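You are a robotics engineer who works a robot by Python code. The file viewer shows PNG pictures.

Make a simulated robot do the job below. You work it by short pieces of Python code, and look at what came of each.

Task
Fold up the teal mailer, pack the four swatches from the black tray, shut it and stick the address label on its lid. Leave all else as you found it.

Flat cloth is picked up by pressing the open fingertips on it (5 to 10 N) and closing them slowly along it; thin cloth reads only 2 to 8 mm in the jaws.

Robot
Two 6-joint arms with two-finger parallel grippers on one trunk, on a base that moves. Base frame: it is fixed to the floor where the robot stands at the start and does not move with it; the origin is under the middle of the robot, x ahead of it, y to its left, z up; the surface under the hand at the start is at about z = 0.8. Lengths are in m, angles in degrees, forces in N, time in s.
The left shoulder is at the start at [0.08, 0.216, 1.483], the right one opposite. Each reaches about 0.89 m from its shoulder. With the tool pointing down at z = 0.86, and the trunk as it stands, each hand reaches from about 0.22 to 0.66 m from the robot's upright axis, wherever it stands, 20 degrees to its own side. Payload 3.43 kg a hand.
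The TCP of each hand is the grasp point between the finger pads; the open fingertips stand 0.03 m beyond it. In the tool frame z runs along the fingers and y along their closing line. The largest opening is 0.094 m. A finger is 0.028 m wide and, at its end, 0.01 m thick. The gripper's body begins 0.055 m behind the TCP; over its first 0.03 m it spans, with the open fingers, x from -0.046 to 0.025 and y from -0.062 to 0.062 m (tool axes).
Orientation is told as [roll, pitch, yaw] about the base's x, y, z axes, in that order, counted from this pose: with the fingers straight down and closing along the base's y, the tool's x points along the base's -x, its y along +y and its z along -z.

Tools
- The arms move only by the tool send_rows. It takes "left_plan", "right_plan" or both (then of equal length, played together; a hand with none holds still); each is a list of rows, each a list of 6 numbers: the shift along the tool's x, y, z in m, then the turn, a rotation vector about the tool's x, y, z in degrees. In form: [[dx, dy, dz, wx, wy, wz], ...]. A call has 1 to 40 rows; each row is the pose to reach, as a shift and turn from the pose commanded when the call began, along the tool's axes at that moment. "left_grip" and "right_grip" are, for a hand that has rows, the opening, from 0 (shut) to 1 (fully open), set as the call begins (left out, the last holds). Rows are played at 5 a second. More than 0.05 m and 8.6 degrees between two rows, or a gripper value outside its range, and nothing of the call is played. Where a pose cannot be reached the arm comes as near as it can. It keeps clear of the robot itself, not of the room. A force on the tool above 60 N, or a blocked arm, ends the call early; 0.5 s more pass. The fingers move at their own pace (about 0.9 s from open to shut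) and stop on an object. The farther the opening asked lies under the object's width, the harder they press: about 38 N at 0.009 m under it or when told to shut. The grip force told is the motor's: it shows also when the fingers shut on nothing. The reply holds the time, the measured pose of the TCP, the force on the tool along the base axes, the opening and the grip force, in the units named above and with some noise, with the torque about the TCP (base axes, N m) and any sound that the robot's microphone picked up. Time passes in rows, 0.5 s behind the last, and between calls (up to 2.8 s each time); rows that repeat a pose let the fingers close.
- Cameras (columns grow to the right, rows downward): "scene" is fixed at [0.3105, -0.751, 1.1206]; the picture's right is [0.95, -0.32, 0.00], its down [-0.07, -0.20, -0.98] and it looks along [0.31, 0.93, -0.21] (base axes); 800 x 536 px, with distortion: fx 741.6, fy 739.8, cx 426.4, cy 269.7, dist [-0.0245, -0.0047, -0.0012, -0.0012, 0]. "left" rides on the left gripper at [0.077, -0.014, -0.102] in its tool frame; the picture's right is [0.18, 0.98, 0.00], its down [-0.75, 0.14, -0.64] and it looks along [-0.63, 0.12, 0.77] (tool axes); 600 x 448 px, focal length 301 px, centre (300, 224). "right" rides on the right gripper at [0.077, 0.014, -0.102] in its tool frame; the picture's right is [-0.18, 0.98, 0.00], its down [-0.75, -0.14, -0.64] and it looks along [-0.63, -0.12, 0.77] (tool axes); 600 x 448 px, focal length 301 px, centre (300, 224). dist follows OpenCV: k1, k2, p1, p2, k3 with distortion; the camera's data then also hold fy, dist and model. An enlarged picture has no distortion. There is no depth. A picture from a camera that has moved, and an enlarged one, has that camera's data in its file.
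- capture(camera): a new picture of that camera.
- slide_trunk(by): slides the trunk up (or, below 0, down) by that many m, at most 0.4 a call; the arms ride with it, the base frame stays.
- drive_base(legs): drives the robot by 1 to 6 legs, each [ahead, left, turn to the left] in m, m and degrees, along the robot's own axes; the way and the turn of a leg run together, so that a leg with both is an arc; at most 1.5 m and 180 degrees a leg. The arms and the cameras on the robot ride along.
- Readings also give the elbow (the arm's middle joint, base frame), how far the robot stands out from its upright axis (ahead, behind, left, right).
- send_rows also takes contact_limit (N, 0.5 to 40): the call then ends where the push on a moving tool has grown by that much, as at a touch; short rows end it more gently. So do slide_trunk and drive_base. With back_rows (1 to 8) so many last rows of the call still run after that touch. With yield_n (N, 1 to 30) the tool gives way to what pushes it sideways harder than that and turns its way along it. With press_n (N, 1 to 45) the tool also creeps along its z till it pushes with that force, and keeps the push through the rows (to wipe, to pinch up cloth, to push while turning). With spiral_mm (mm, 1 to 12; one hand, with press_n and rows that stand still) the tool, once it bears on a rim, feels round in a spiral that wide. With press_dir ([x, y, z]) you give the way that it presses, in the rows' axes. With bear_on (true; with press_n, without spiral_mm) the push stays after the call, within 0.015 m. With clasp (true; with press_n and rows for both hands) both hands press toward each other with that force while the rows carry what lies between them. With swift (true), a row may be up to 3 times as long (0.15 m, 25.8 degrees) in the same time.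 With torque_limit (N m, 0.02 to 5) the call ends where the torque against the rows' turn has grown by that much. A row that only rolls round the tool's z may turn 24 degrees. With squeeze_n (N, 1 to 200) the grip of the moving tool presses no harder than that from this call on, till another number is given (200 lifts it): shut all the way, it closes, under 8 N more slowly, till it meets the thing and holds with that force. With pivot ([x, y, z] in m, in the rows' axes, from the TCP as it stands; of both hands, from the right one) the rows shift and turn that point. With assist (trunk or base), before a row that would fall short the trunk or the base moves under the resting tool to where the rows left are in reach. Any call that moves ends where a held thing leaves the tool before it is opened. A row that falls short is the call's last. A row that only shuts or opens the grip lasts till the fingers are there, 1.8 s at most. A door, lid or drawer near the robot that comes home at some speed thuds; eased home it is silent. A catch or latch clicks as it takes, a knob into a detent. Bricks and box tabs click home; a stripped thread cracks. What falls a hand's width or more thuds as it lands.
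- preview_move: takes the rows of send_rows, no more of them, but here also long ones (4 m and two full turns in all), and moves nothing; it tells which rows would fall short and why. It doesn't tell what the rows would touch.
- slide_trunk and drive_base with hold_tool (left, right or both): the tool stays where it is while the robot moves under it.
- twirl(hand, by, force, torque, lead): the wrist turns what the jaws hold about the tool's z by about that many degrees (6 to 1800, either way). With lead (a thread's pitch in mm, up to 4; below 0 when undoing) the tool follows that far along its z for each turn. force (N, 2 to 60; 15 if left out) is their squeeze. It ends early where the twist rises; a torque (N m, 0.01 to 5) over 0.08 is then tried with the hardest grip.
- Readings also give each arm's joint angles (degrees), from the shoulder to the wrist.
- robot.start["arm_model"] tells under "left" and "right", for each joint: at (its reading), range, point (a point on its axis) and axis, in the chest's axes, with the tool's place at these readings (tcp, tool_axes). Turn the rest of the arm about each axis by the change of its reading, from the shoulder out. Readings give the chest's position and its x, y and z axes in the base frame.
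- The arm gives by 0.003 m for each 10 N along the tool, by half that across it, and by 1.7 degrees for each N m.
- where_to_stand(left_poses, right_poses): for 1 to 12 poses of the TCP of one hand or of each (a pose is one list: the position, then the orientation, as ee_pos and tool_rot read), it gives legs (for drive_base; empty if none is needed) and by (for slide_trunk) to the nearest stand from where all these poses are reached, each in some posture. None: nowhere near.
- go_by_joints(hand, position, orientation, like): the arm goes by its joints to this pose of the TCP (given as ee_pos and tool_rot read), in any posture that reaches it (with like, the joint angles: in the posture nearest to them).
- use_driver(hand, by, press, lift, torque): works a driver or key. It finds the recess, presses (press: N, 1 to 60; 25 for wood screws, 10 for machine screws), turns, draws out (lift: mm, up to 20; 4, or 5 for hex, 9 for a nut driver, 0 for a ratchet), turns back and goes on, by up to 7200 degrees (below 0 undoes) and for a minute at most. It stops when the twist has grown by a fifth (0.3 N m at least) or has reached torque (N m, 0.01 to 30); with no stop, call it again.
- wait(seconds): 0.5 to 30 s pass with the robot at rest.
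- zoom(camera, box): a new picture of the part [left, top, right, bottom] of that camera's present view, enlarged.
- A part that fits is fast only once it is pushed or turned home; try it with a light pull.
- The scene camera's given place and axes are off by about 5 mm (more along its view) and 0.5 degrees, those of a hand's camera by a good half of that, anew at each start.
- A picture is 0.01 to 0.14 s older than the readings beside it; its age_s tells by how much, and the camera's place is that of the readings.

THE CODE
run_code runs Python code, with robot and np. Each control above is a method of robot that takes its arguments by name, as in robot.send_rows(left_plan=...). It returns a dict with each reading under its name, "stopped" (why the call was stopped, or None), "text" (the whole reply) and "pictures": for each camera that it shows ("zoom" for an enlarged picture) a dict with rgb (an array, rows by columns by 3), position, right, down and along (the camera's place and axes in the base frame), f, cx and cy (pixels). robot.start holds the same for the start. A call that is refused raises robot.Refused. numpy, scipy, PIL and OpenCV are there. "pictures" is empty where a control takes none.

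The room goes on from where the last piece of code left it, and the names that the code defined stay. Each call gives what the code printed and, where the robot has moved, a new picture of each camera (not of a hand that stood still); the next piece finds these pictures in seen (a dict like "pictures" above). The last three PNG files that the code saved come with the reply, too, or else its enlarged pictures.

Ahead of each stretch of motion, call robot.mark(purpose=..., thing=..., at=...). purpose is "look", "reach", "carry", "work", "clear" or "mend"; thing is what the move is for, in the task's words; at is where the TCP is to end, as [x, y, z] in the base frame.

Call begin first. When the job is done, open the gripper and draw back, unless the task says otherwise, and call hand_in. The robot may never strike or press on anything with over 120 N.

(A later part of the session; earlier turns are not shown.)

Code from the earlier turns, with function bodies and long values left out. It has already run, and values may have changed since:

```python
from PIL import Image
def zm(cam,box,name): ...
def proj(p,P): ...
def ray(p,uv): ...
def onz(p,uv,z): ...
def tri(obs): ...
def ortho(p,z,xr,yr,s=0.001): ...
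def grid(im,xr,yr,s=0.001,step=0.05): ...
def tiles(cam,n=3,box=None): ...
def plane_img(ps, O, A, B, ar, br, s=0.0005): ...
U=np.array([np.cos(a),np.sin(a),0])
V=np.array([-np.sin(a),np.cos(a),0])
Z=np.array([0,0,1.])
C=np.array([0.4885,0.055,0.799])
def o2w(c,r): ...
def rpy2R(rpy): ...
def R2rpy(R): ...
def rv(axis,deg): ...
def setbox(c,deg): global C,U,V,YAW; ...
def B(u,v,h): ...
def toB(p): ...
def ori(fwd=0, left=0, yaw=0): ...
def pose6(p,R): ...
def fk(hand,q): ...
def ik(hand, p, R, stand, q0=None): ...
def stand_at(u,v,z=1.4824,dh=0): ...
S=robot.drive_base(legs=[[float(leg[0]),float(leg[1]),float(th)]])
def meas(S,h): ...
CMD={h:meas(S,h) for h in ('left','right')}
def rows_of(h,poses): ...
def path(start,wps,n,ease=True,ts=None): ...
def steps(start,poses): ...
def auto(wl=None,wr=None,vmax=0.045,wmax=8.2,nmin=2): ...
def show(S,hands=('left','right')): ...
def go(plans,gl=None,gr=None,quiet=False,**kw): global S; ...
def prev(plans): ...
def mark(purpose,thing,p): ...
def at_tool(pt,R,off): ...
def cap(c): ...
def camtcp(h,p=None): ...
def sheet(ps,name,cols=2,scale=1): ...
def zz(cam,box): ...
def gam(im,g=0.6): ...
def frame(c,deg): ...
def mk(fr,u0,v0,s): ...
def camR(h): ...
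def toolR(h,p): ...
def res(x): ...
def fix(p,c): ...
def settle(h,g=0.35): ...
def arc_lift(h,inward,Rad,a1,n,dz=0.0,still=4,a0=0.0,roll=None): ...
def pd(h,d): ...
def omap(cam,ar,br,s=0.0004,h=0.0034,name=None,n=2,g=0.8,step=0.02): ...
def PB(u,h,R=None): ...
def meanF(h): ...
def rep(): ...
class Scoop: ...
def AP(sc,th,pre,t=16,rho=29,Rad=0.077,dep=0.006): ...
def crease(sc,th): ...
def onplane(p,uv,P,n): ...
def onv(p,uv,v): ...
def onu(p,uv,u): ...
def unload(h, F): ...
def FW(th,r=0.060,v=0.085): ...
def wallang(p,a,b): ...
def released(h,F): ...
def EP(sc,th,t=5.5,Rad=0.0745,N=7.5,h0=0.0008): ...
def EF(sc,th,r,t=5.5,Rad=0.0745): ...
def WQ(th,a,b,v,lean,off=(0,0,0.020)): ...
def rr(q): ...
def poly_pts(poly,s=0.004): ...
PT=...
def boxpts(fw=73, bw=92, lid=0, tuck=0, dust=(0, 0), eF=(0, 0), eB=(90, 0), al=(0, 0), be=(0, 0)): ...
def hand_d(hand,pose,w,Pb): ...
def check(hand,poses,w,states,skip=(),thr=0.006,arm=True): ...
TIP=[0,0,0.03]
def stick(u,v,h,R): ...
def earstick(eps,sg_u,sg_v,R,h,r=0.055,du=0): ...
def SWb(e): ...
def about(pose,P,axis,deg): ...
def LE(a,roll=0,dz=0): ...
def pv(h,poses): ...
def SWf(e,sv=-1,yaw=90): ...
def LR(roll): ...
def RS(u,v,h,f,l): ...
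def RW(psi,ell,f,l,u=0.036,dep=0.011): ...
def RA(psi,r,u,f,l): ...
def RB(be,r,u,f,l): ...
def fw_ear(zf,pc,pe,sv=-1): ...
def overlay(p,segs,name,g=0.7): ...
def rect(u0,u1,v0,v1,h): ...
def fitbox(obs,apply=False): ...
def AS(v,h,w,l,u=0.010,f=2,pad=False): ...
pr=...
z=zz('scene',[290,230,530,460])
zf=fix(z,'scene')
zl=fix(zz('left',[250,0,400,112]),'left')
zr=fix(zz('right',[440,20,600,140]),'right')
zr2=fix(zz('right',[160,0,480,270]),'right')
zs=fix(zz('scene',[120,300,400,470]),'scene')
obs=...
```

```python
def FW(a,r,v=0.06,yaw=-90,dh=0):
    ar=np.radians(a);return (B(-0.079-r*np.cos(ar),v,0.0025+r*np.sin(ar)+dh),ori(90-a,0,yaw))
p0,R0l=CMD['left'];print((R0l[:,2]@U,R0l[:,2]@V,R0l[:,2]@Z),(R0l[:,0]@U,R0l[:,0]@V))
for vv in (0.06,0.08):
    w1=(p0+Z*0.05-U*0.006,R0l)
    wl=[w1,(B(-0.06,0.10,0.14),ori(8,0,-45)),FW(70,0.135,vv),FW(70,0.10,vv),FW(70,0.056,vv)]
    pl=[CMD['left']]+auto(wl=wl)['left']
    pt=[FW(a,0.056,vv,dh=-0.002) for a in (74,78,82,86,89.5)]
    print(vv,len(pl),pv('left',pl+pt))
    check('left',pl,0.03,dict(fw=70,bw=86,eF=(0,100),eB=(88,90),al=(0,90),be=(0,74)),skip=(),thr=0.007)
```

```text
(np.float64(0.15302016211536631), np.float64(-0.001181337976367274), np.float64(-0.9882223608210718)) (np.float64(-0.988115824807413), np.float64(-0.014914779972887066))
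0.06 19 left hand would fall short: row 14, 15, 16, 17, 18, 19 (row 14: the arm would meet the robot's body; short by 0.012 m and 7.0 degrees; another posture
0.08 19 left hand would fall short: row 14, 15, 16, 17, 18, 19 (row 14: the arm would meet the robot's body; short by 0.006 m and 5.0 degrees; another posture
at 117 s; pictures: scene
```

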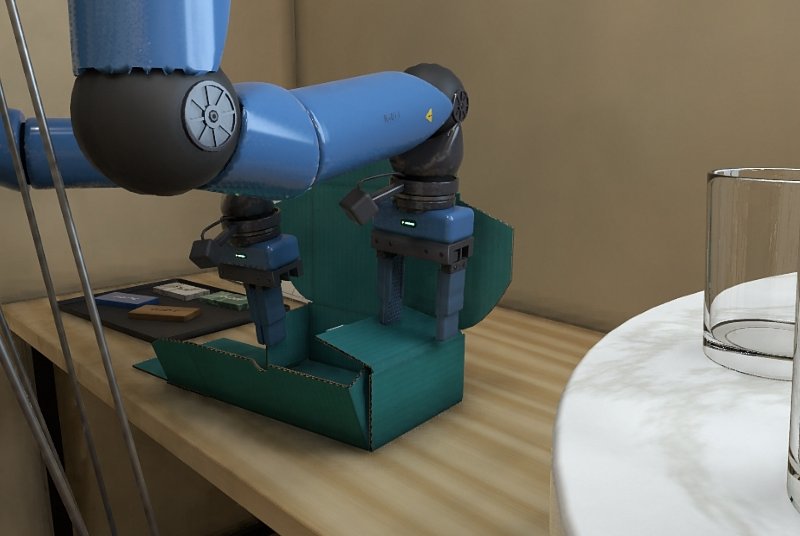

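```python
def FW(a,r,v=0.06,yaw=-90,dh=0,roll=0):
    ar=np.radians(a);return (B(-0.079-r*np.cos(ar),v,0.0025+r*np.sin(ar)+dh),rv(V,-(90-a))@rv(U,-roll)@ori(0,0,yaw))
for vv,ro,a0 in ((0.07,12,70),(0.07,20,70),(0.07,28,70),(0.07,12,76),(0.07,20,76)):
    w1=(p0+Z*0.05-U*0.006,R0l)
    t=np.tan(np.radians(ro))*0.5
    wl=[w1,(B(-0.06,0.11,0.14),ori(8,-ro/2,-45)),FW(a0,0.135,vv+0.079*t,roll=ro),FW(a0,0.10,vv+0.044*t,roll=ro),FW(a0,0.056,vv,roll=ro)]
    pl=[CMD['left']]+auto(wl=wl)['left']
    pt=[FW(a,0.056,vv,dh=-0.002,roll=ro) for a in (78,82,86,89.5)]
    print(vv,ro,a0,len(pl),pv('left',pl+pt))
    check('left',pl,0.03,dict(fw=70,bw=86,eF=(0,100),eB=(88,90),al=(0,90),be=(0,74)),skip=(),thr=0.007)
```

```text
0.07 12 70 20 left hand would fall short: row 16, 17, 18 (row 16: the arm would meet the robot's body; short by 0.005 m and 5.0 degrees; another posture of the arm 
0.07 20 70 20 ok
0.07 28 70 21 ok
0.07 12 76 19 ok
16 [-0.104  0.075  0.103] ['f-1-front 7']
17 [-0.098  0.072  0.077] ['f-1-front 7']
18 [-0.093  0.07   0.057] ['f-1-front 7']
0.07 20 76 20 ok
17 [-0.103  0.078  0.1  ] ['f-1-front 7']
18 [-0.097  0.074  0.076] ['f-1-front 7']
19 [-0.093  0.07   0.057] ['f-1-front 7']
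at 117 s; pictures: scene
```

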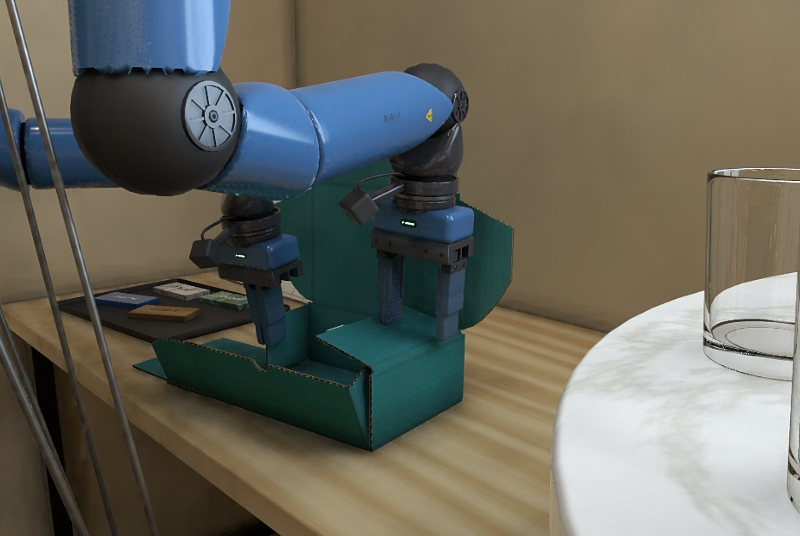

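```python
vv,ro,a0=0.065,20,72
t=np.tan(np.radians(ro))
wl=[(p0+Z*0.05-U*0.006,R0l),(B(-0.06,0.11,0.14),ori(8,-ro/2,-45)),FW(a0,0.132,vv+0.06*t,roll=ro),FW(a0,0.10,vv+0.04*t,roll=ro),FW(a0,0.058,vv,roll=ro)]
pl=[CMD['left']]+auto(wl=wl)['left']
r=pv('left',pl);print(r,len(pl))
if r=='ok':
    mark('reach','front wall of the mailer',pl[-1][0])
    go({'left':pl},gl=0.032);show(S,['right'])
    z=zz('scene',[150,230,530,470]);Image.fromarray(gam(z['rgb'],0.7)).save('z1.png')
```

```text
ok 20
left tcp [-0.0989  0.0658  0.0573] cmd [-0.0969  0.065   0.0577] dR 0.2 F [-1.1 -0.2  0.1] T [ 0.01 -0.03  0.01] w 0.0318 g 0.1
t 122.6 stopped: None ["left joints allow a turn about the tool's z of: [130.0, -210.0]", 'stops so far: 3, the hardest at 87 N']
right tcp [ 0.0198 -0.1042  0.1239] cmd [ 0.0199 -0.1051  0.1248] dR 0.2 F [ 0.5 -0.1  2.8] T [ 0.14 -0.01 -0.04] w 0.0607 g 0.1
t 122.6 stopped: None ["left joints allow a turn about the tool's z of: [130.0, -210.0]", 'stops so far: 3, the hardest at 87 N']
at 123 s; pictures: scene, left, z1.png
```

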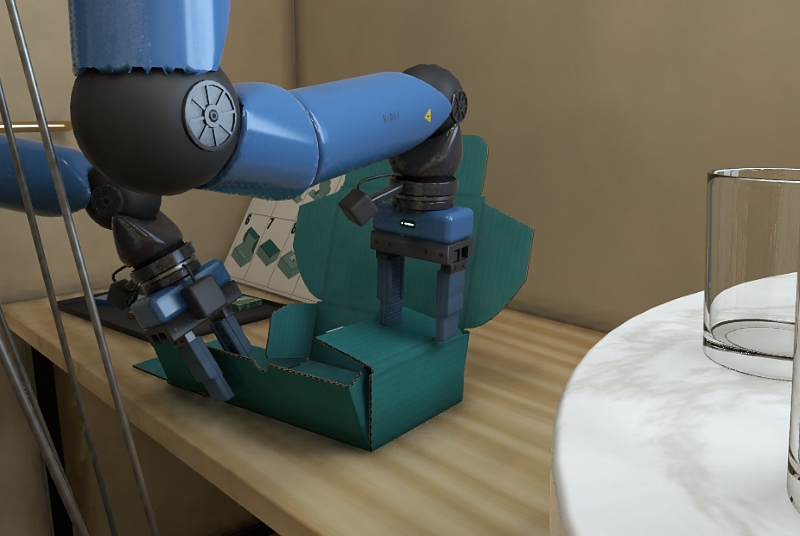

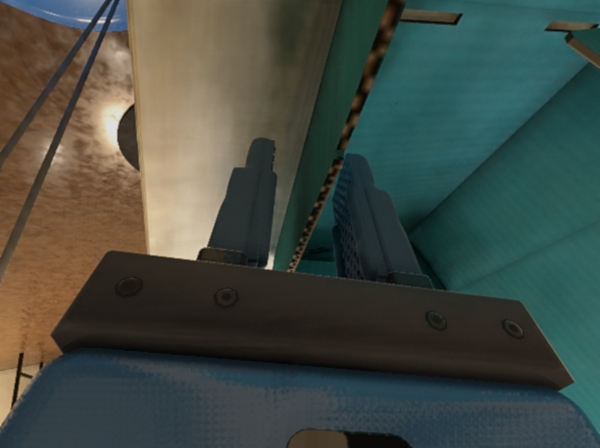

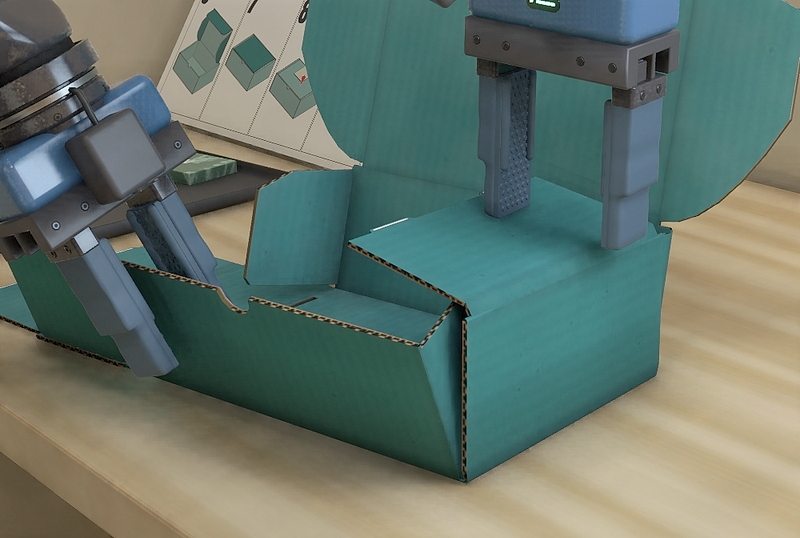

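```python
zf=fix(z,'scene')
c=onv(zf,(354,168),0.1168);print('back wall top-left',c,np.degrees(np.arctan2(c[2]-0.0025,c[0]-0.079)))
print('outer top back',onu(zf,(670,232),0.08),'bottom',onu(zf,(658,375),0.08),'outer top front',onu(zf,(465,320),-0.08),'bottom',onu(zf,(466,483),-0.08),'inner edge',onu(zf,(350,244),-0.075))
zl=fix(zz('left',[240,140,520,350]),'left');Image.fromarray(gam(zl['rgb'],0.45)).save('z1.png')
zr=fix(cap('right'),'right');Image.fromarray(gam(zr['rgb'],0.7)).save('z2.png')
zs=fix(zz('scene',[380,150,560,400]),'scene');Image.fromarray(gam(zs['rgb'],0.7)).save('z3.png')
```

```text
back wall top-left [0.1003 0.1168 0.0755] 73.75833506508017
outer top back [ 0.08   -0.1294  0.0821] bottom [ 0.08   -0.1228  0.0007] outer top front [-0.08   -0.1223  0.0797] bottom [-0.08   -0.1212  0.001 ] inner edge [-0.075  -0.0483  0.1004]
at 123 s; pictures: z1.png, z2.png, z3.png
```

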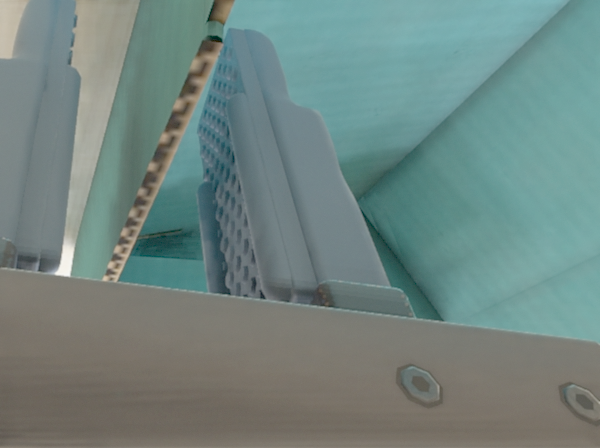

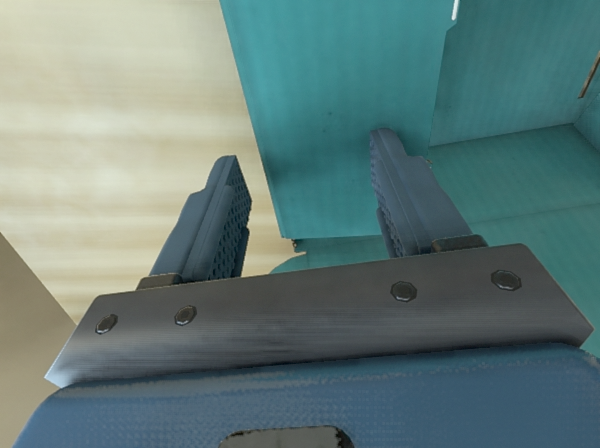

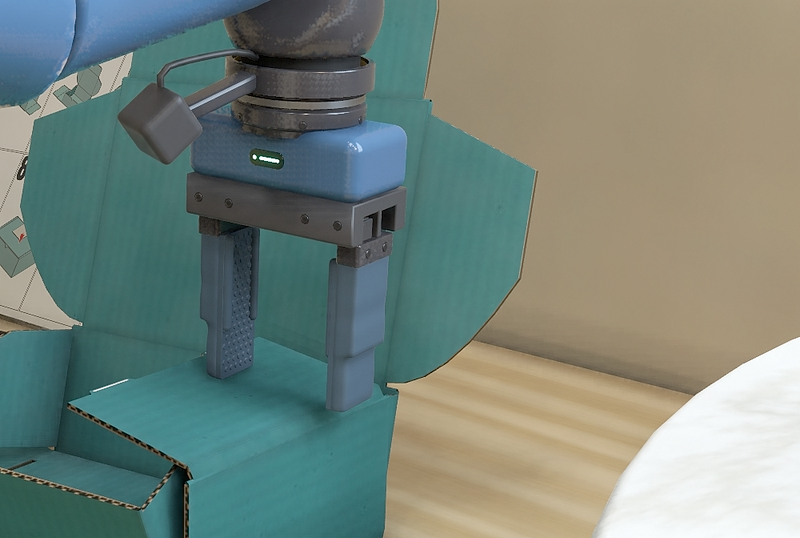

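```python
ims=[zz('left',[285,225,365,285]) for i in range(6)]
za=fix(ims[0],'left');av=np.mean([i['rgb'].astype(float) for i in ims],0)
ims=[zz('left',[380,205,470,300]) for i in range(6)]
zb=fix(ims[0],'left');bv=np.mean([i['rgb'].astype(float) for i in ims],0)
def st(a): 
    g=a.mean(2);lo,hi=np.percentile(g,0.5),np.percentile(g,75);return (np.clip((a-lo*0.8)/(hi*1.5-lo*0.8),0,1)**0.7*255).astype(np.uint8)
sheet([st(av),st(bv)],'z1.png')
zs=fix(zz('scene',[335,345,395,400]),'scene');Image.fromarray(gam(zs['rgb'],0.6)).save('z2.png')
zt=fix(zz('scene',[255,290,335,370]),'scene');Image.fromarray(gam(zt['rgb'],0.6)).save('z3.png')
```

```text
at 123 s; pictures: z1.png, z2.png, z3.png
```

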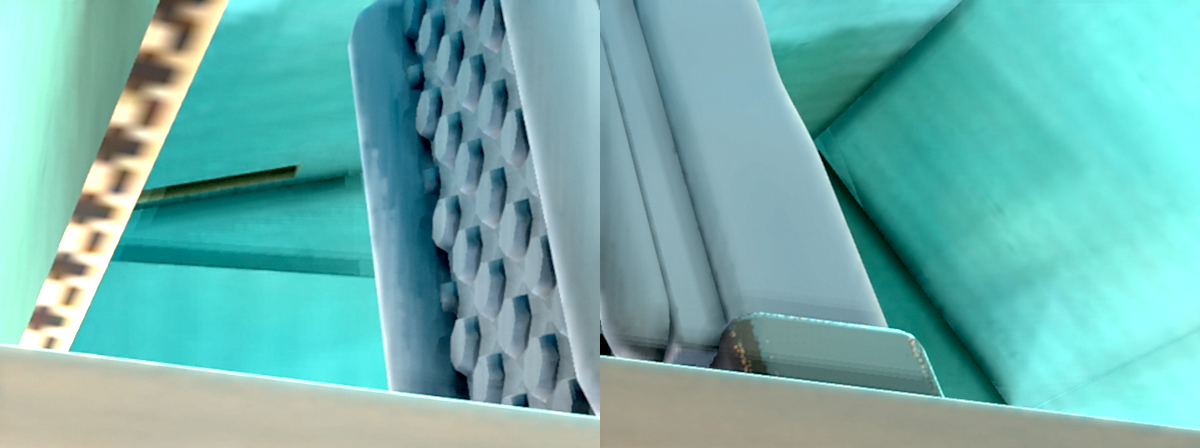

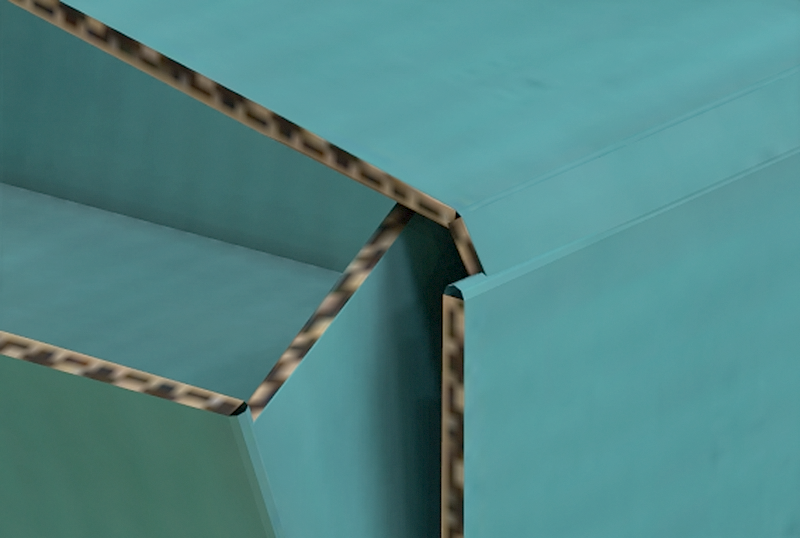

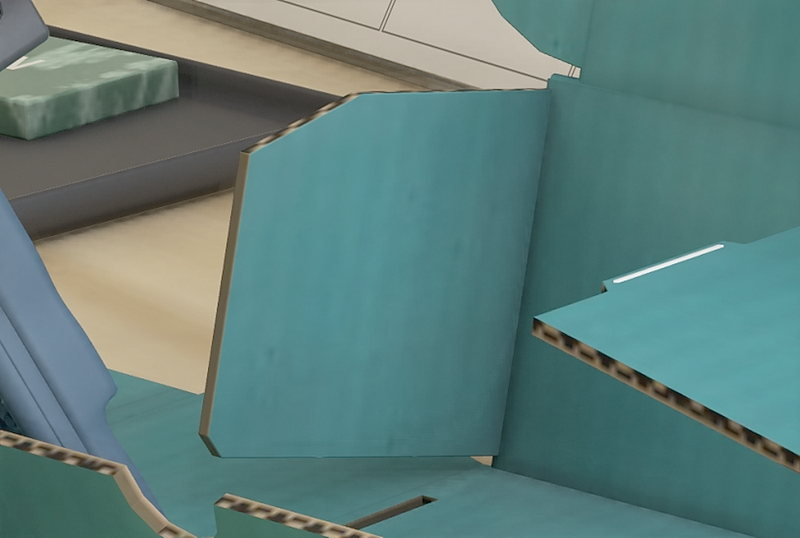

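```python
def wallax(a,sg):
    r=np.radians(a);return sg*np.cos(r)*U+np.sin(r)*Z,-sg*np.sin(r)*U+np.cos(r)*Z
def earW(a,e,sg,sv,r,s,t=0):
    d,n=wallax(a,sg);er=np.radians(e);x=sv*V*np.cos(er)+n*np.sin(er);m=-sv*V*np.sin(er)+n*np.cos(er)
    return B(sg*0.079,sv*0.1168,0.0025)+np.multiply.outer(r,x)+np.multiply.outer(s,d)+t*m
def ear_rs(p,px,a,e,sg,sv,t=0.0017):
    O=earW(a,e,sg,sv,0,0,t);x=earW(a,e,sg,sv,1,0,t)-O;d=earW(a,e,sg,sv,0,1,t)-O
    q=onplane(p,px,O,np.cross(x,d))-O;return np.array([q@x,q@d]).round(4)
for a,e in ((74,84),(74,88),(74,92),(76,88)):
    print(a,e,[ear_rs(zt,px,a,e,1,1) for px in [(548,89),(357,95),(249,154),(208,433),(221,456),(497,456)]])
print(PT['ear'].min(0),PT['ear'].max(0),len(PT['ear']))
zl=fix(zz('left',[480,0,600,90]),'left');Image.fromarray(gam(zl['rgb'],0.6)).save('z1.png')
print('front right ear bottom edge',[ (e,ear_rs(za,(370,277),70,e,-1,-1),ear_rs(za,(115,260),70,e,-1,-1)) for e in (90,100,110,120)])
```

```text
74 84 [array([0.0023, 0.0752]), array([0.0491, 0.0701]), array([0.072 , 0.0572]), array([0.0708, 0.0051]), array([0.067 , 0.0009]), array([-0.    ,  0.0028])]
74 88 [array([0.0026, 0.0752]), array([0.0523, 0.0704]), array([0.0765, 0.0577]), array([0.0753, 0.006 ]), array([0.0712, 0.0018]), array([0.0001, 0.0028])]
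74 92 [array([0.0029, 0.0753]), array([0.0563, 0.0707]), array([0.082 , 0.0582]), array([0.0808, 0.0069]), array([0.0765, 0.0027]), array([0.0002, 0.0028])]
76 88 [array([0.    , 0.0753]), array([0.0499, 0.0722]), array([0.0745, 0.0603]), array([0.0751, 0.0086]), array([0.0711, 0.0042]), array([0.    , 0.0028])]
[0.003 0.   ] [0.074  0.0745] 481
front right ear bottom edge [(90, array([ 0.0599, -0.0016]), array([0.0238, 0.002 ])), (100, array([0.0585, 0.003 ]), array([0.0239, 0.0038])), (110, array([0.0589, 0.0075]), array([0.0247, 0.0057])), (120, array([0.0611, 0.0122]), array([0.0265, 0.0078]))]
at 123 s; pictures: z1.png
```

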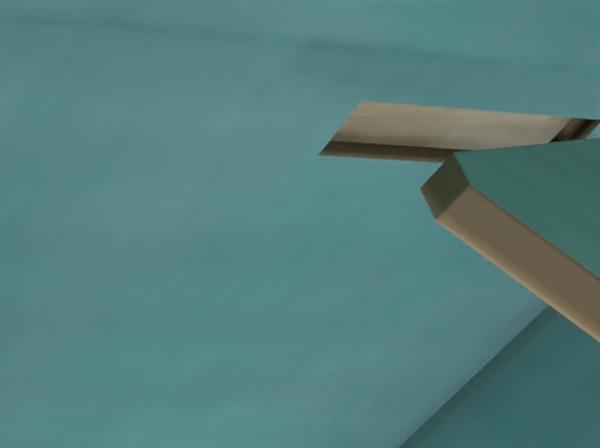

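```python
rr,ss=np.meshgrid(np.arange(0,0.0746,0.00149),np.linspace(0,1,30));top=np.interp(rr,[0,0.05,0.0745],[0.0753,0.072,0.060])
ER,ES=rr.ravel(),(0.0035+ss*(top-0.0035)).ravel()
def toBs(P): return np.c_[(P-C)@U,(P-C)@V,(P-C)@Z]
def earpush(e,a,R,r,s,sg=-1,sv=1,hand='left',gap=0):
    Pb=toBs(earW(a,e,sg,sv,ER,ES));P=earW(a,e,sg,sv,r,s);m=earW(a,e,sg,sv,r,s,1)-P
    for k in np.arange(0.045,0,-0.0003):
        ps=at_tool(P-m*k,R,TIP);d=hand_d(hand,ps,0,Pb)
        if min(d['f+1'],d['f-1'])<0.0017: return at_tool(P-m*(k+gap),R,TIP)
def EL(e,gap=0):
    f=np.interp(e,[0,60,110,168],[15,17,14,12]);l=np.interp(e,[0,60,100,168],[-10,-10,-9,-5])
    return earpush(e,70,ori(f,l,-90),np.interp(e,[0,60,120,168],[0.056,0.058,0.056,0.054]),0.018,gap=gap)
sw=[EL(e) for e in (0,15,30,45,60,75,90,105,120,135,150,160,167)]
for p in sw: print(toB(p[0]+p[1]@np.array(TIP)).round(3),end=' ')
Rs0=sw[0][1];pre=EL(0,0.009)
wl=[FW(72,0.10,0.085,roll=18),FW(71,0.125,0.115,roll=16),(B(-0.138,0.165,0.122),Rs0),(pre[0]-Rs0[:,2]*0.045-U*0.002,Rs0),pre]
pa=auto(wl=wl)['left'];ps_=path(pre,sw,17)
print(len(pa),steps(pre,ps_),pv('left',pa+ps_))
check('left',pa,0.032,dict(fw=70,bw=75,eF=(0,100),eB=(88,90),al=(0,90),be=(0,74)),thr=0.005)
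print('closed');check('left',pa,0.0,dict(fw=70,bw=75,eF=(0,100),eB=(88,90),al=(0,90),be=(0,74)),thr=0.005)
print('sweep');check('left',ps_,0.0,dict(fw=70,bw=75,eF=(0,100),eB=(88,90),al=(0,90),be=(0,74)),skip=('frontearL',),thr=0.007)
```

```text
[-0.107  0.173  0.012] [-0.092  0.177  0.017] [-0.076  0.177  0.023] [-0.061  0.172  0.028] [-0.047  0.162  0.033] [-0.037  0.148  0.037] [-0.032  0.132  0.039] [-0.03   0.119  0.04 ] [-0.031  0.105  0.039] [-0.036  0.091  0.037] [-0.045  0.078  0.034] [-0.053  0.071  0.031] [-0.06   0.068  0.029] 7 (np.float64(0.014316591139470293), np.float64(1.0119272946729991)) ok
4 [-0.137  0.184  0.09 ] ['f+1-frontearL 0']
5 [-0.132  0.184  0.058] ['f+1-frontearL 0']
6 [-0.123  0.178  0.037] ['f+1-frontearL -5']
closed
0 [-0.103  0.073  0.079] ['f+1-front 2', 'f-1-front -3']
1 [-0.112  0.09   0.104] ['f+1-front 3', 'f-1-front -2']
sweep
at 123 s; pictures: scene
```

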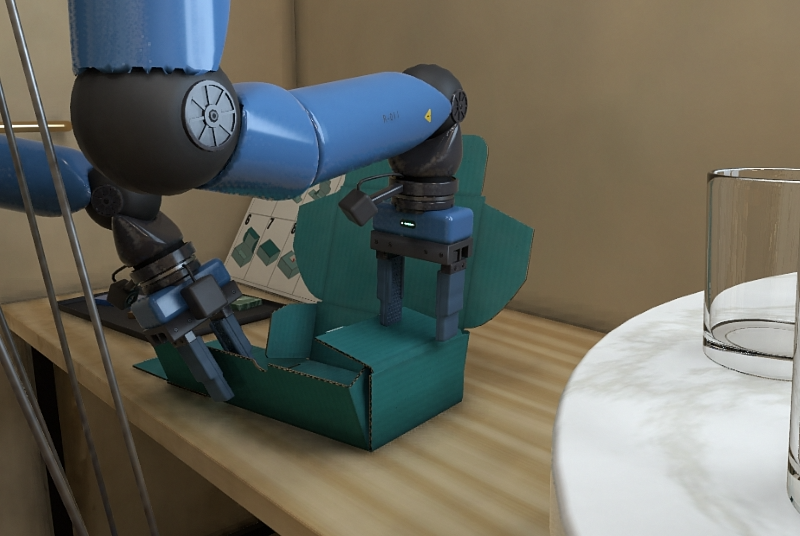

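```python
def EL(e,gap=0):
    f=np.interp(e,[0,60,110,168],[15,17,14,12]);l=np.interp(e,[0,60,100,168],[-10,-10,-9,-5])
    return earpush(e,70,ori(f,l,-90),np.interp(e,[0,60,120,168],[0.056,0.058,0.056,0.054]),np.interp(e,[0,60,168],[0.023,0.019,0.018]),gap=gap)
sw=[EL(e) for e in (0,15,30,45,60,75,90,105,120,135,150,160,167)];pre=EL(0,0.009)
p1=auto(wl=[FW(72,0.10,0.09,roll=18),FW(71,0.124,0.125,roll=15)],nmin=4)['left']
pr=path(CMD['right'],[(CMD['right'][0]-Z*0.0048,CMD['right'][1])],len(p1))
mark('reach','left front ear of the mailer',pre[0])
go({'left':p1,'right':pr})
p2=path(CMD['left'],[(B(-0.138,0.165,0.122),Rs0),(pre[0]-Rs0[:,2]*0.045-U*0.002,Rs0),pre],7,ease=False,ts=[0,3,5,7])+path(pre,sw,17)
print(steps(CMD['left'],p2),pv('left',p2))
```

```text
left tcp [-0.1219  0.1246  0.1197] cmd [-0.1194  0.125   0.1197] dR 0.3 F [-0.1 -0.3 -0.9] T [0.   0.04 0.01] w 0.0318 g 0.1
right tcp [ 0.0194 -0.1031  0.1218] cmd [ 0.0199 -0.1051  0.12  ] dR 0.4 F [0.7 3.2 6.7] T [ 0.4   0.11 -0.07] w 0.0606 g 1.1
t 124.0 stopped: None ["left joints allow a turn about the tool's z of: [130.0, -200.0]", "right joints allow a turn about the tool's z of: [170.0, -170.0]", 'stops so far: 3, the hardest at 87 N']
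(np.float64(0.024882014849632796), np.float64(2.446543664751223)) ok
at 124 s; pictures: scene, left
```

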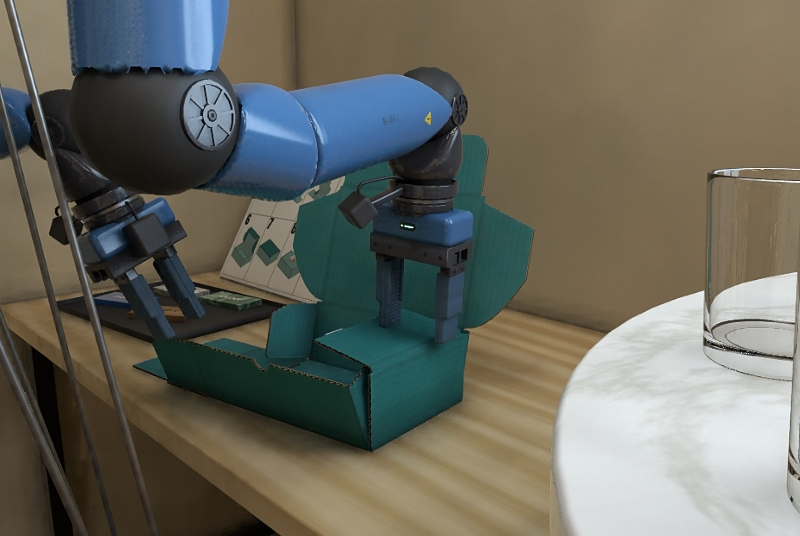

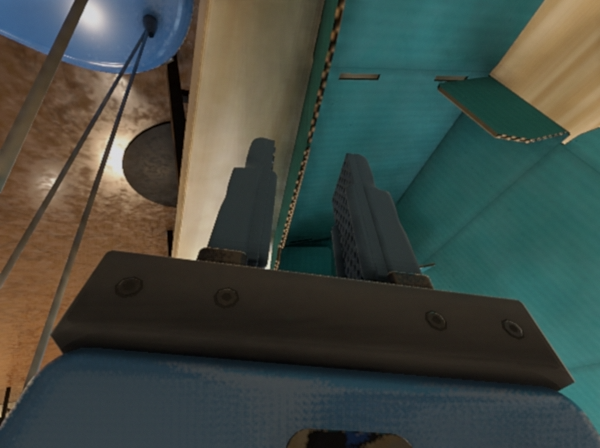

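```python
r1=(CMD['right'][0]-Z*0.003+V*0.001,CMD['right'][1])
pr=path(CMD['right'],[r1],4)+[r1]*(len(p2)-4)
mark('work','left front ear of the mailer',p2[-1][0])
go({'left':p2,'right':pr},gl=0)
z=zz('scene',[150,230,530,470]);Image.fromarray(gam(z['rgb'],0.7)).save('z1.png')
```

```text
left tcp [-0.0671  0.0707  0.0591] cmd [-0.066   0.0702  0.0579] dR 0.4 F [1.2 0.5 2.5] T [-0.    0.03  0.01] w 0.0 g 29.5
right tcp [ 0.0198 -0.1031  0.1192] cmd [ 0.0199 -0.1041  0.117 ] dR 0.4 F [-0.5 -0.4  4.9] T [ 0.18  0.06 -0.01] w 0.0603 g 0.2
t 129.2 stopped: None ["left joints allow a turn about the tool's z of: [130.0, -200.0]", "right joints allow a turn about the tool's z of: [170.0, -170.0]", 'stops so far: 3, the hardest at 87 N']
at 129 s; pictures: scene, right, left, z1.png
```

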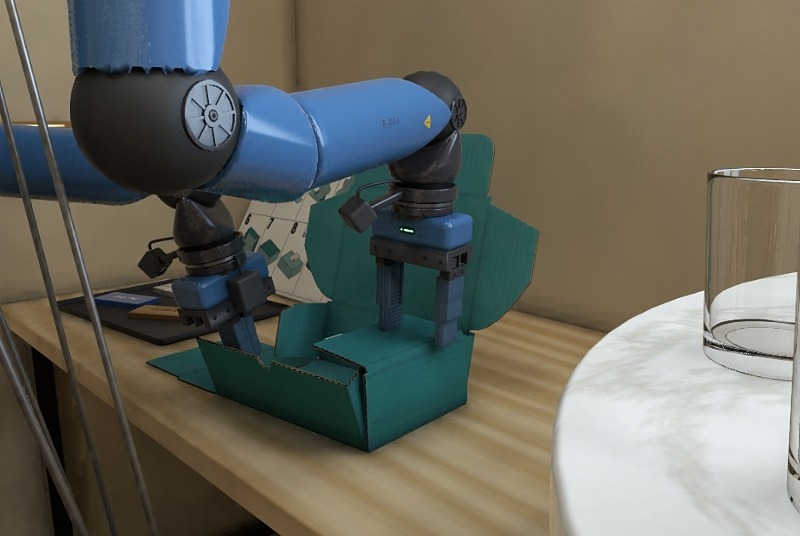

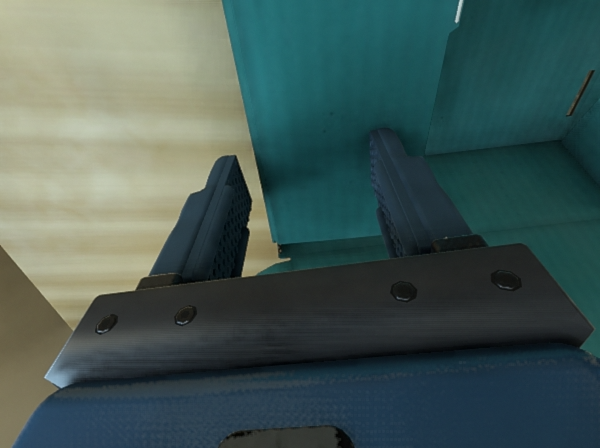

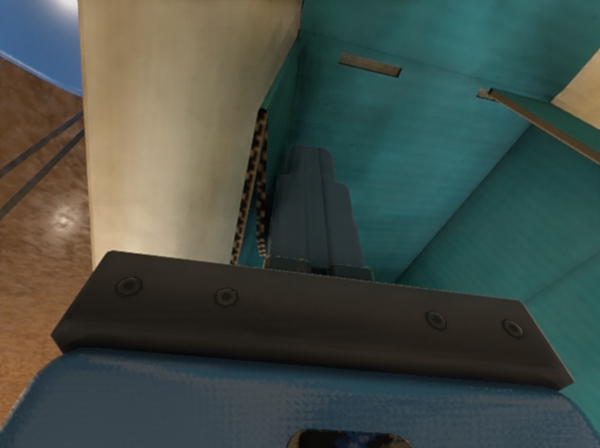

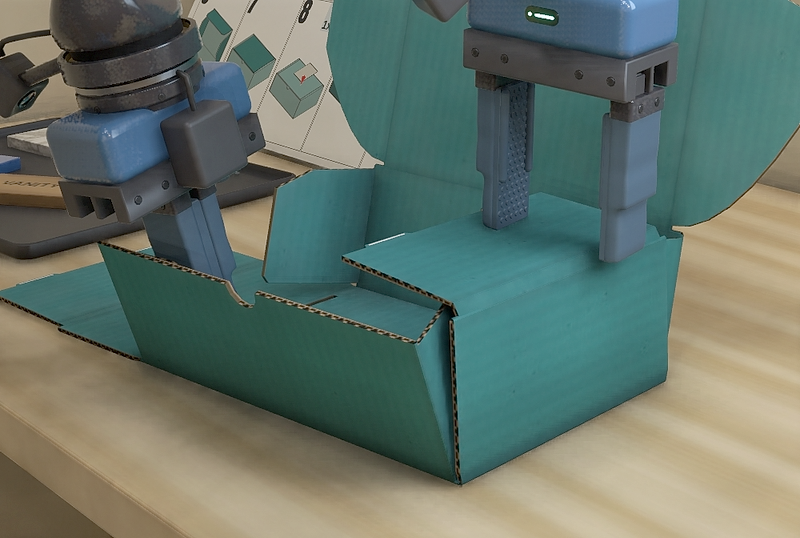

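```python
zf=fix(z,'scene')
zl=fix(zz('left',[280,0,600,240]),'left');Image.fromarray(gam(zl['rgb'],0.6)).save('z1.png')
zr=fix(zz('right',[440,50,600,170]),'right');zr2=fix(zz('right',[200,170,360,290]),'right');sheet([gam(zr['rgb'],0.6),gam(zr2['rgb'],0.6)],'z2.png')
zs=fix(zz('scene',[335,345,395,400]),'scene');Image.fromarray(gam(zs['rgb'],0.6)).save('z3.png')
```

```text
at 129 s; pictures: z1.png, z2.png, z3.png
```

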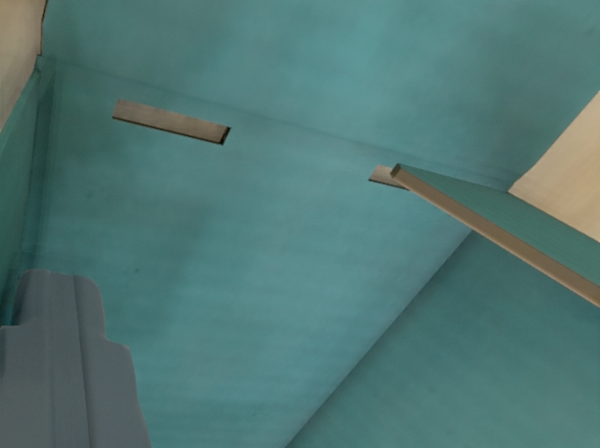

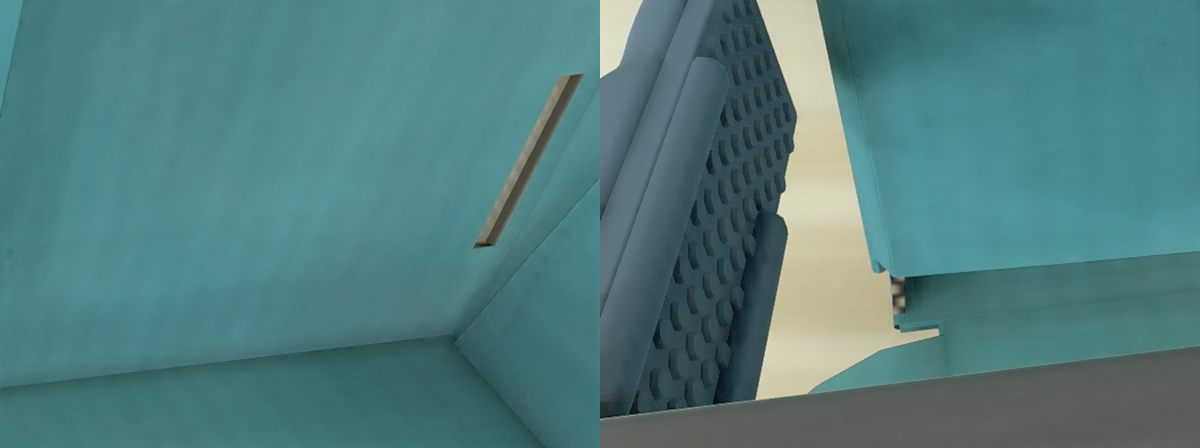

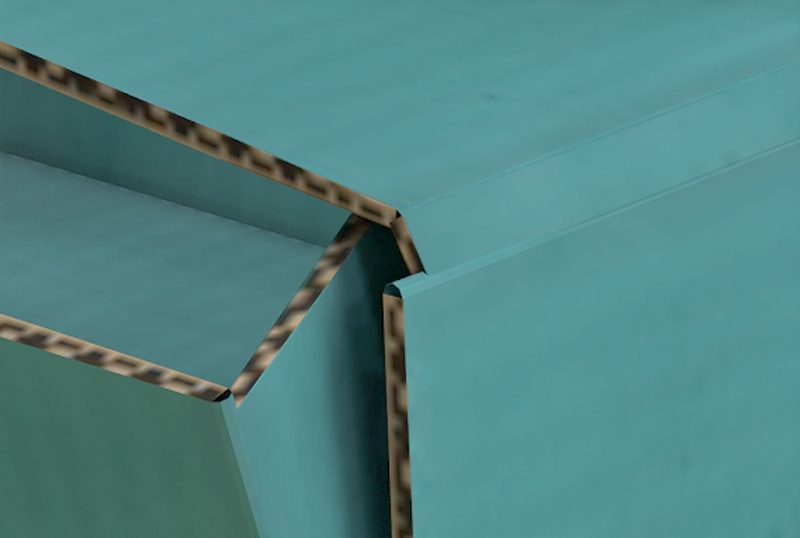

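```python
obs=[(zf,(461,484),(-0.08,-0.1210,0.0005)),(zf,(666,381),(0.08,-0.1219,0.002)),
(zl,(115,108),(-0.058,0.1137,0.0034)),(zl,(227,136),(-0.0256,0.1137,0.0034)),(zl,(373,173),(0.0256,0.1137,0.0034)),
(zr,(571,75),(0.0256,0.1137,0.0034)),(zr,(484,246),(0.058,0.1137,0.0034)),(zr,(455,337),(0.0773,0.115,0.0034))]
fitbox(obs,True)
fw_ear(zs,(230,402),(357,217))
c=onv(zf,(376,168),0.1168);print('back wall top-left',c,np.degrees(np.arctan2(c[2]-0.0025,c[0]-0.079)))
print('inner edge',onu(zf,(343,260),-0.075),'outer top',onu(zs,(394,295),-0.08),'crease2',onu(zs,(397,218),-0.076))
print('left back ear tip bottom',tri([(zl,(395,170)),(zf,(262,275))]),toB(tri([(zl,(395,170)),(zf,(262,275))])[0]))
show(S)
```

```text
du,dv,dyaw [ 0.0023 -0.0048 -3.1894] res mm [1.6 1.2 1.1 0.7 0.5 0.9 1.  1.2]
[0.468  0.0264 0.8   ] 32.74586692089227
corner [-0.102  -0.1175  0.0754] fw 72.48190757556172 len 0.07643857475939879
ear 108.0517845018353 0.03009305370722669
back wall top-left [0.1003 0.1168 0.0753] 73.67218304619122
inner edge [-0.075  -0.0427  0.0916] outer top [-0.08   -0.118   0.0798] crease2 [-0.076  -0.1147  0.0857]
left back ear tip bottom (array([0.4098, 0.1331, 0.827 ]), [np.float64(0.001281569846052598), np.float64(0.0012815698460526546)]) [0.0088 0.1212 0.027 ]
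left tcp [-0.0735  0.0715  0.0591] cmd [-0.0723  0.0711  0.0579] dR 0.4 F [1.2 0.5 2.5] T [-0.01  0.03  0.01] w 0.0 g 29.5
right tcp [ 0.023  -0.0972  0.1192] cmd [ 0.0231 -0.0981  0.117 ] dR 0.4 F [-0.5 -0.4  4.9] T [ 0.17  0.07 -0.01] w 0.0603 g 0.2
t 129.2 stopped: None ["left joints allow a turn about the tool's z of: [130.0, -200.0]", "right joints allow a turn about the tool's z of: [170.0, -170.0]", 'stops so far: 3, the hardest at 87 N']
at 129 s; pictures: none, as the robot has not moved
```

```python
wl=[stick(-0.052,0.076,0.05,ori(11,-5,-90)),stick(-0.042,0.088,0.085,ori(7,-3,-90)),stick(-0.022,0.105,0.108,ori(2,-1,-90)),stick(-0.004,0.12,0.112,ori(-1,0,-90))]
pl=auto(wl=wl,nmin=6)['left'];r=pv('left',pl);print(r,len(pl))
check('left',pl,0.0,dict(fw=72,bw=74,eF=(168,100),eB=(88,90),al=(0,90),be=(0,82)),thr=0.007)
if r=='ok':
    mark('reach','left ears of the mailer',pl[-1][0])
    go({'left':pl});show(S,['right'])
    z=zz('scene',[150,280,350,414]);Image.fromarray(gam(z['rgb'],0.7)).save('z1.png')
```

```text
ok 6
left tcp [-0.0048  0.1195  0.1416] cmd [-0.0035  0.12    0.142 ] dR 0.3 F [-0.7  0.4 -0.4] T [-0.02 -0.01 -0.01] w 0.0 g 29.8
t 130.9 stopped: None ["left joints allow a turn about the tool's z of: [110.0, -230.0]", 'stops so far: 3, the hardest at 87 N']
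right tcp [ 0.023  -0.0971  0.1189] cmd [ 0.0231 -0.0981  0.117 ] dR 0.4 F [-0.9  0.4  4.1] T [ 0.17  0.1  -0.02] w 0.0602 g 0.1
t 130.9 stopped: None ["left joints allow a turn about the tool's z of: [110.0, -230.0]", 'stops so far: 3, the hardest at 87 N']
at 131 s; pictures: scene, left, z1.png
```

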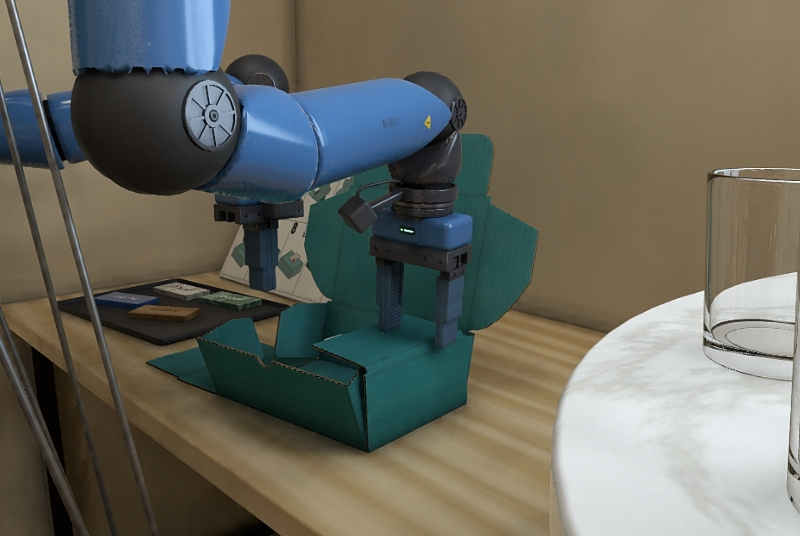

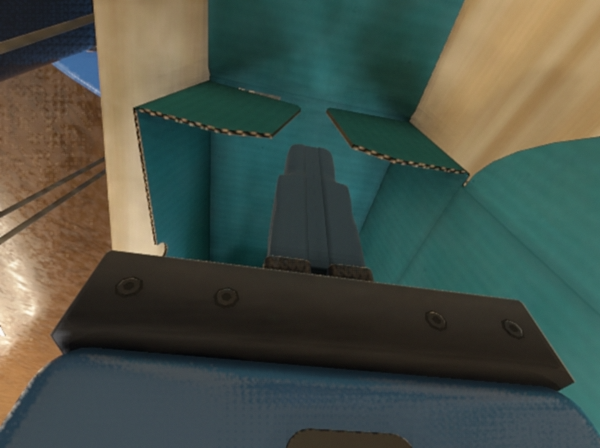

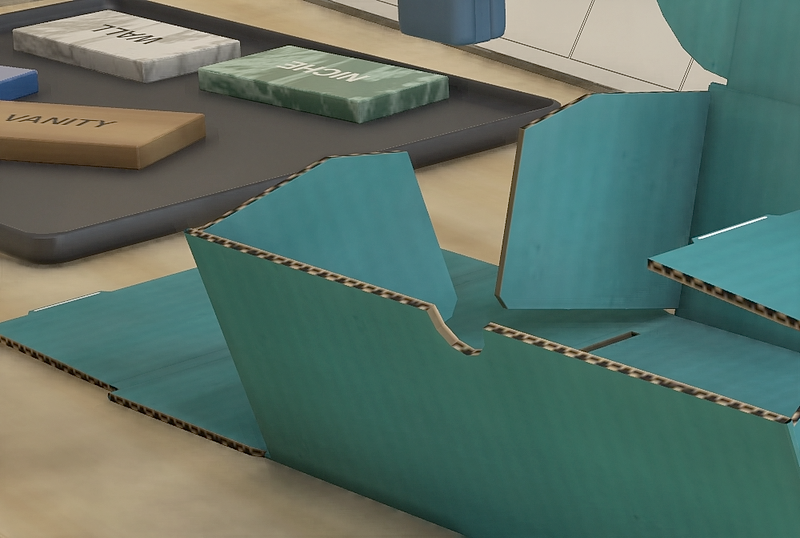

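```python
zf=fix(z,'scene');zl=fix(zz('left',[190,40,430,220]),'left');Image.fromarray(gam(zl['rgb'],0.6)).save('z1.png')
# keep pictures of the tray for later
TR1=fix(zz('scene',[50,255,290,355]),'scene');Image.fromarray(TR1['rgb']).save('z2.png')
```

```text
at 131 s; pictures: z1.png, z2.png
```

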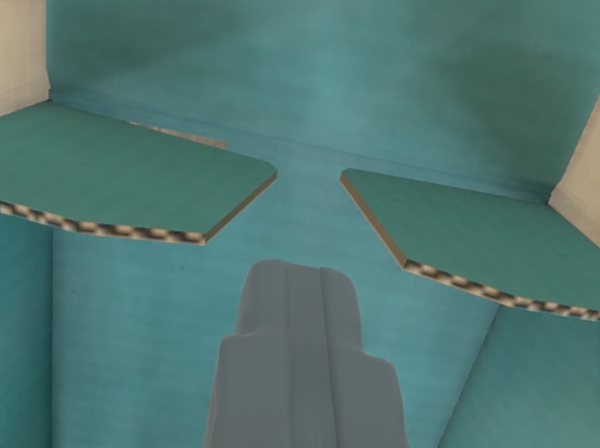

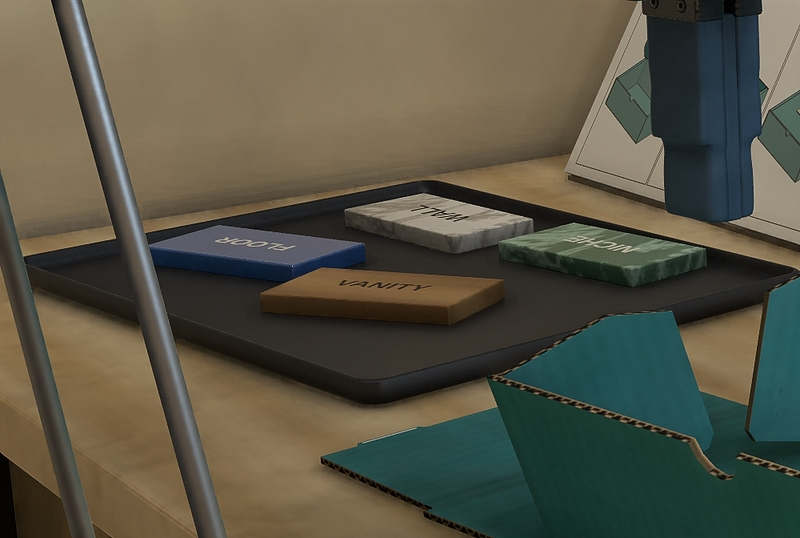

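```python
for nm,a,b in (('front tip top',(205,240),(406,152)),('back tip top',(405,266),(521,129)),('back tip bottom',(341,177),(498,297)),('front tip bottom',(277,175),(456,303)),('front hi',(70,226),(327,155)),('back hi',(520,304),(590,94))):
    X,r=tri([(zl,a),(zf,b)]);print(nm,toB(X),np.round(r,4))
print(toB(onz(zl,(50,95),0.802)),toB(onz(zl,(549,198),0.802)))
print(toB(camtcp('left')))
```

```text
front tip top [-0.0242  0.1183  0.0815] [0. 0.]
back tip top [0.0222 0.1202 0.0786] [0.0006 0.0006]
back tip bottom [0.0098 0.12   0.0271] [0.0004 0.0004]
front tip bottom [-0.0083  0.1181  0.0302] [0.0002 0.0002]
front hi [-0.0529  0.118   0.0869] [0.0003 0.0003]
back hi [0.0498 0.1189 0.0845] [0.0007 0.0007]
[-0.078   0.1183  0.002 ] [0.0811 0.1179 0.002 ]
[-0.0042  0.1177  0.1429]
at 131 s; pictures: none, as the robot has not moved
```

```python
RE=ori(-1.5,0,-90)
pl=path(CMD['left'],[stick(0.0,0.12,0.095,RE),stick(0.0,0.12,0.079,RE)],8,ease=False)
mark('reach','left ears of the mailer',pl[-1][0])
go({'left':pl},gl=0.064,contact_limit=9)
z=zz('scene',[150,280,350,414]);Image.fromarray(gam(z['rgb'],0.7)).save('z1.png')
```

```text
left tcp [-0.001   0.1204  0.1123] cmd [-0.001   0.1204  0.1123] dR 0.0 F [-0.1  0.2  1.1] T [ 0.02 -0.01 -0.02] w 0.0639 g 0.1
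t 133.3 stopped: stopped in row 8 (left hand): the force on the tool changed by as much as was asked; the commanded pose now lies on the row's line, as far along as the tool got ["left joints allow a turn about the tool's z of: [110.0, -230.0]", 'stops so far: 3, the hardest at 87 N', "stopped in row 8 (left hand): the force on the tool changed by as much as was asked; the commanded pose now lies on the row's line, as far along as the tool got"]
at 133 s; pictures: scene, left, z1.png
```

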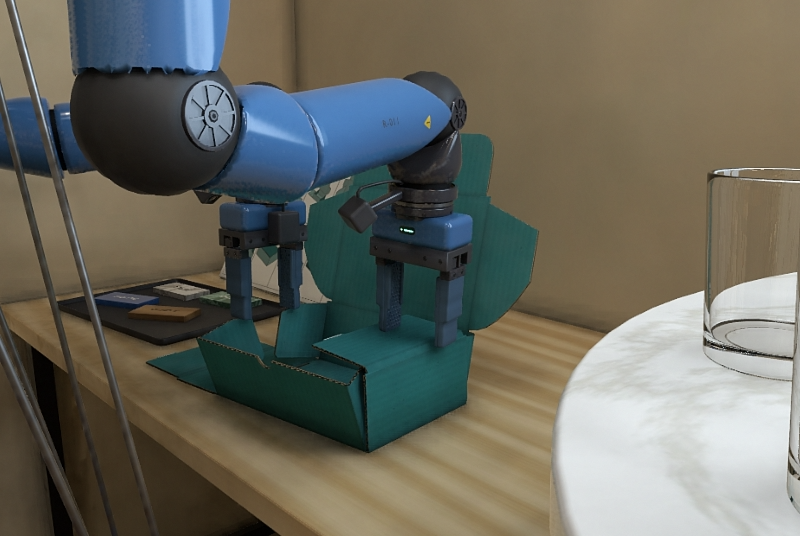

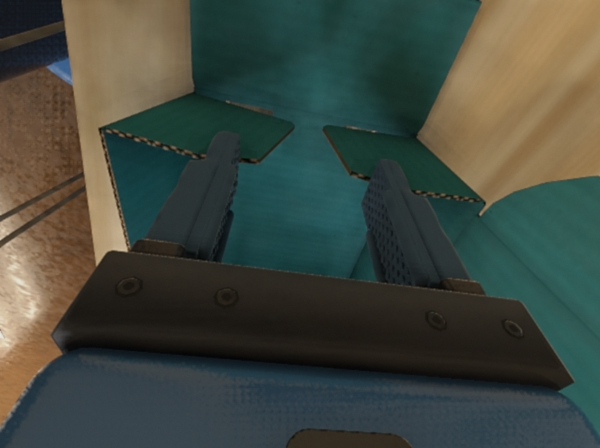

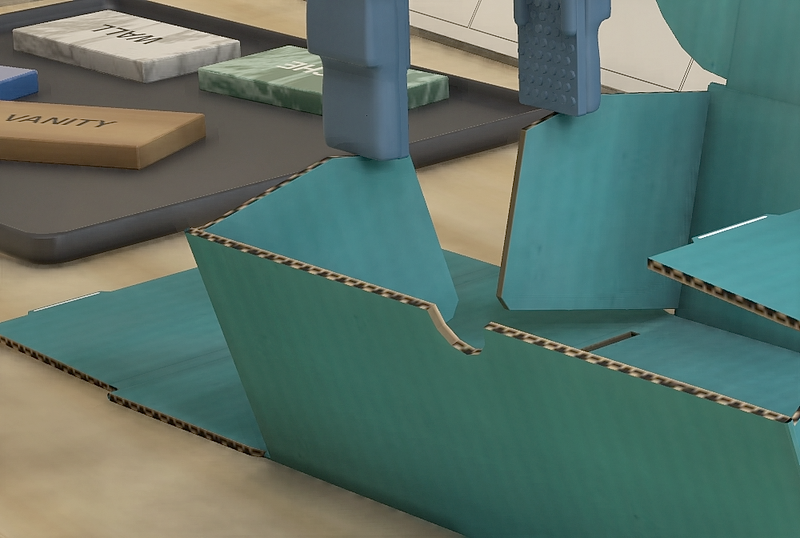

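```python
mark('work','front and back walls of the mailer',CMD['left'][0]-Z*0.012)
def dn(h,dz,n=1,du=0,dv=0):
    return path(CMD[h],[(CMD[h][0]-Z*dz+U*du+V*dv,CMD[h][1])],n,ease=False)
go({'left':dn('left',0.0045,1)})
go({'left':dn('left',0.0035,2)},gl=0.049)
z=zz('scene',[150,280,350,414]);Image.fromarray(gam(z['rgb'],0.7)).save('z1.png')
```

```text
left tcp [0.0001 0.1203 0.1109] cmd [-0.001   0.1204  0.1078] dR 0.2 F [ 0.2  1.6 12.1] T [ 0.01  0.04 -0.03] w 0.0635 g 0.0
t 133.7 stopped: None ["left joints allow a turn about the tool's z of: [110.0, -230.0]", 'stops so far: 3, the hardest at 87 N']
left tcp [0.0005 0.1191 0.1091] cmd [-0.001   0.1204  0.1043] dR 0.5 F [ 2.2  1.6 10.5] T [ 0.04 -0.06 -0.01] w 0.0481 g 0.1
t 134.7 stopped: None ["left joints allow a turn about the tool's z of: [110.0, -230.0]", 'stops so far: 3, the hardest at 87 N']
at 135 s; pictures: scene, left, z1.png
```

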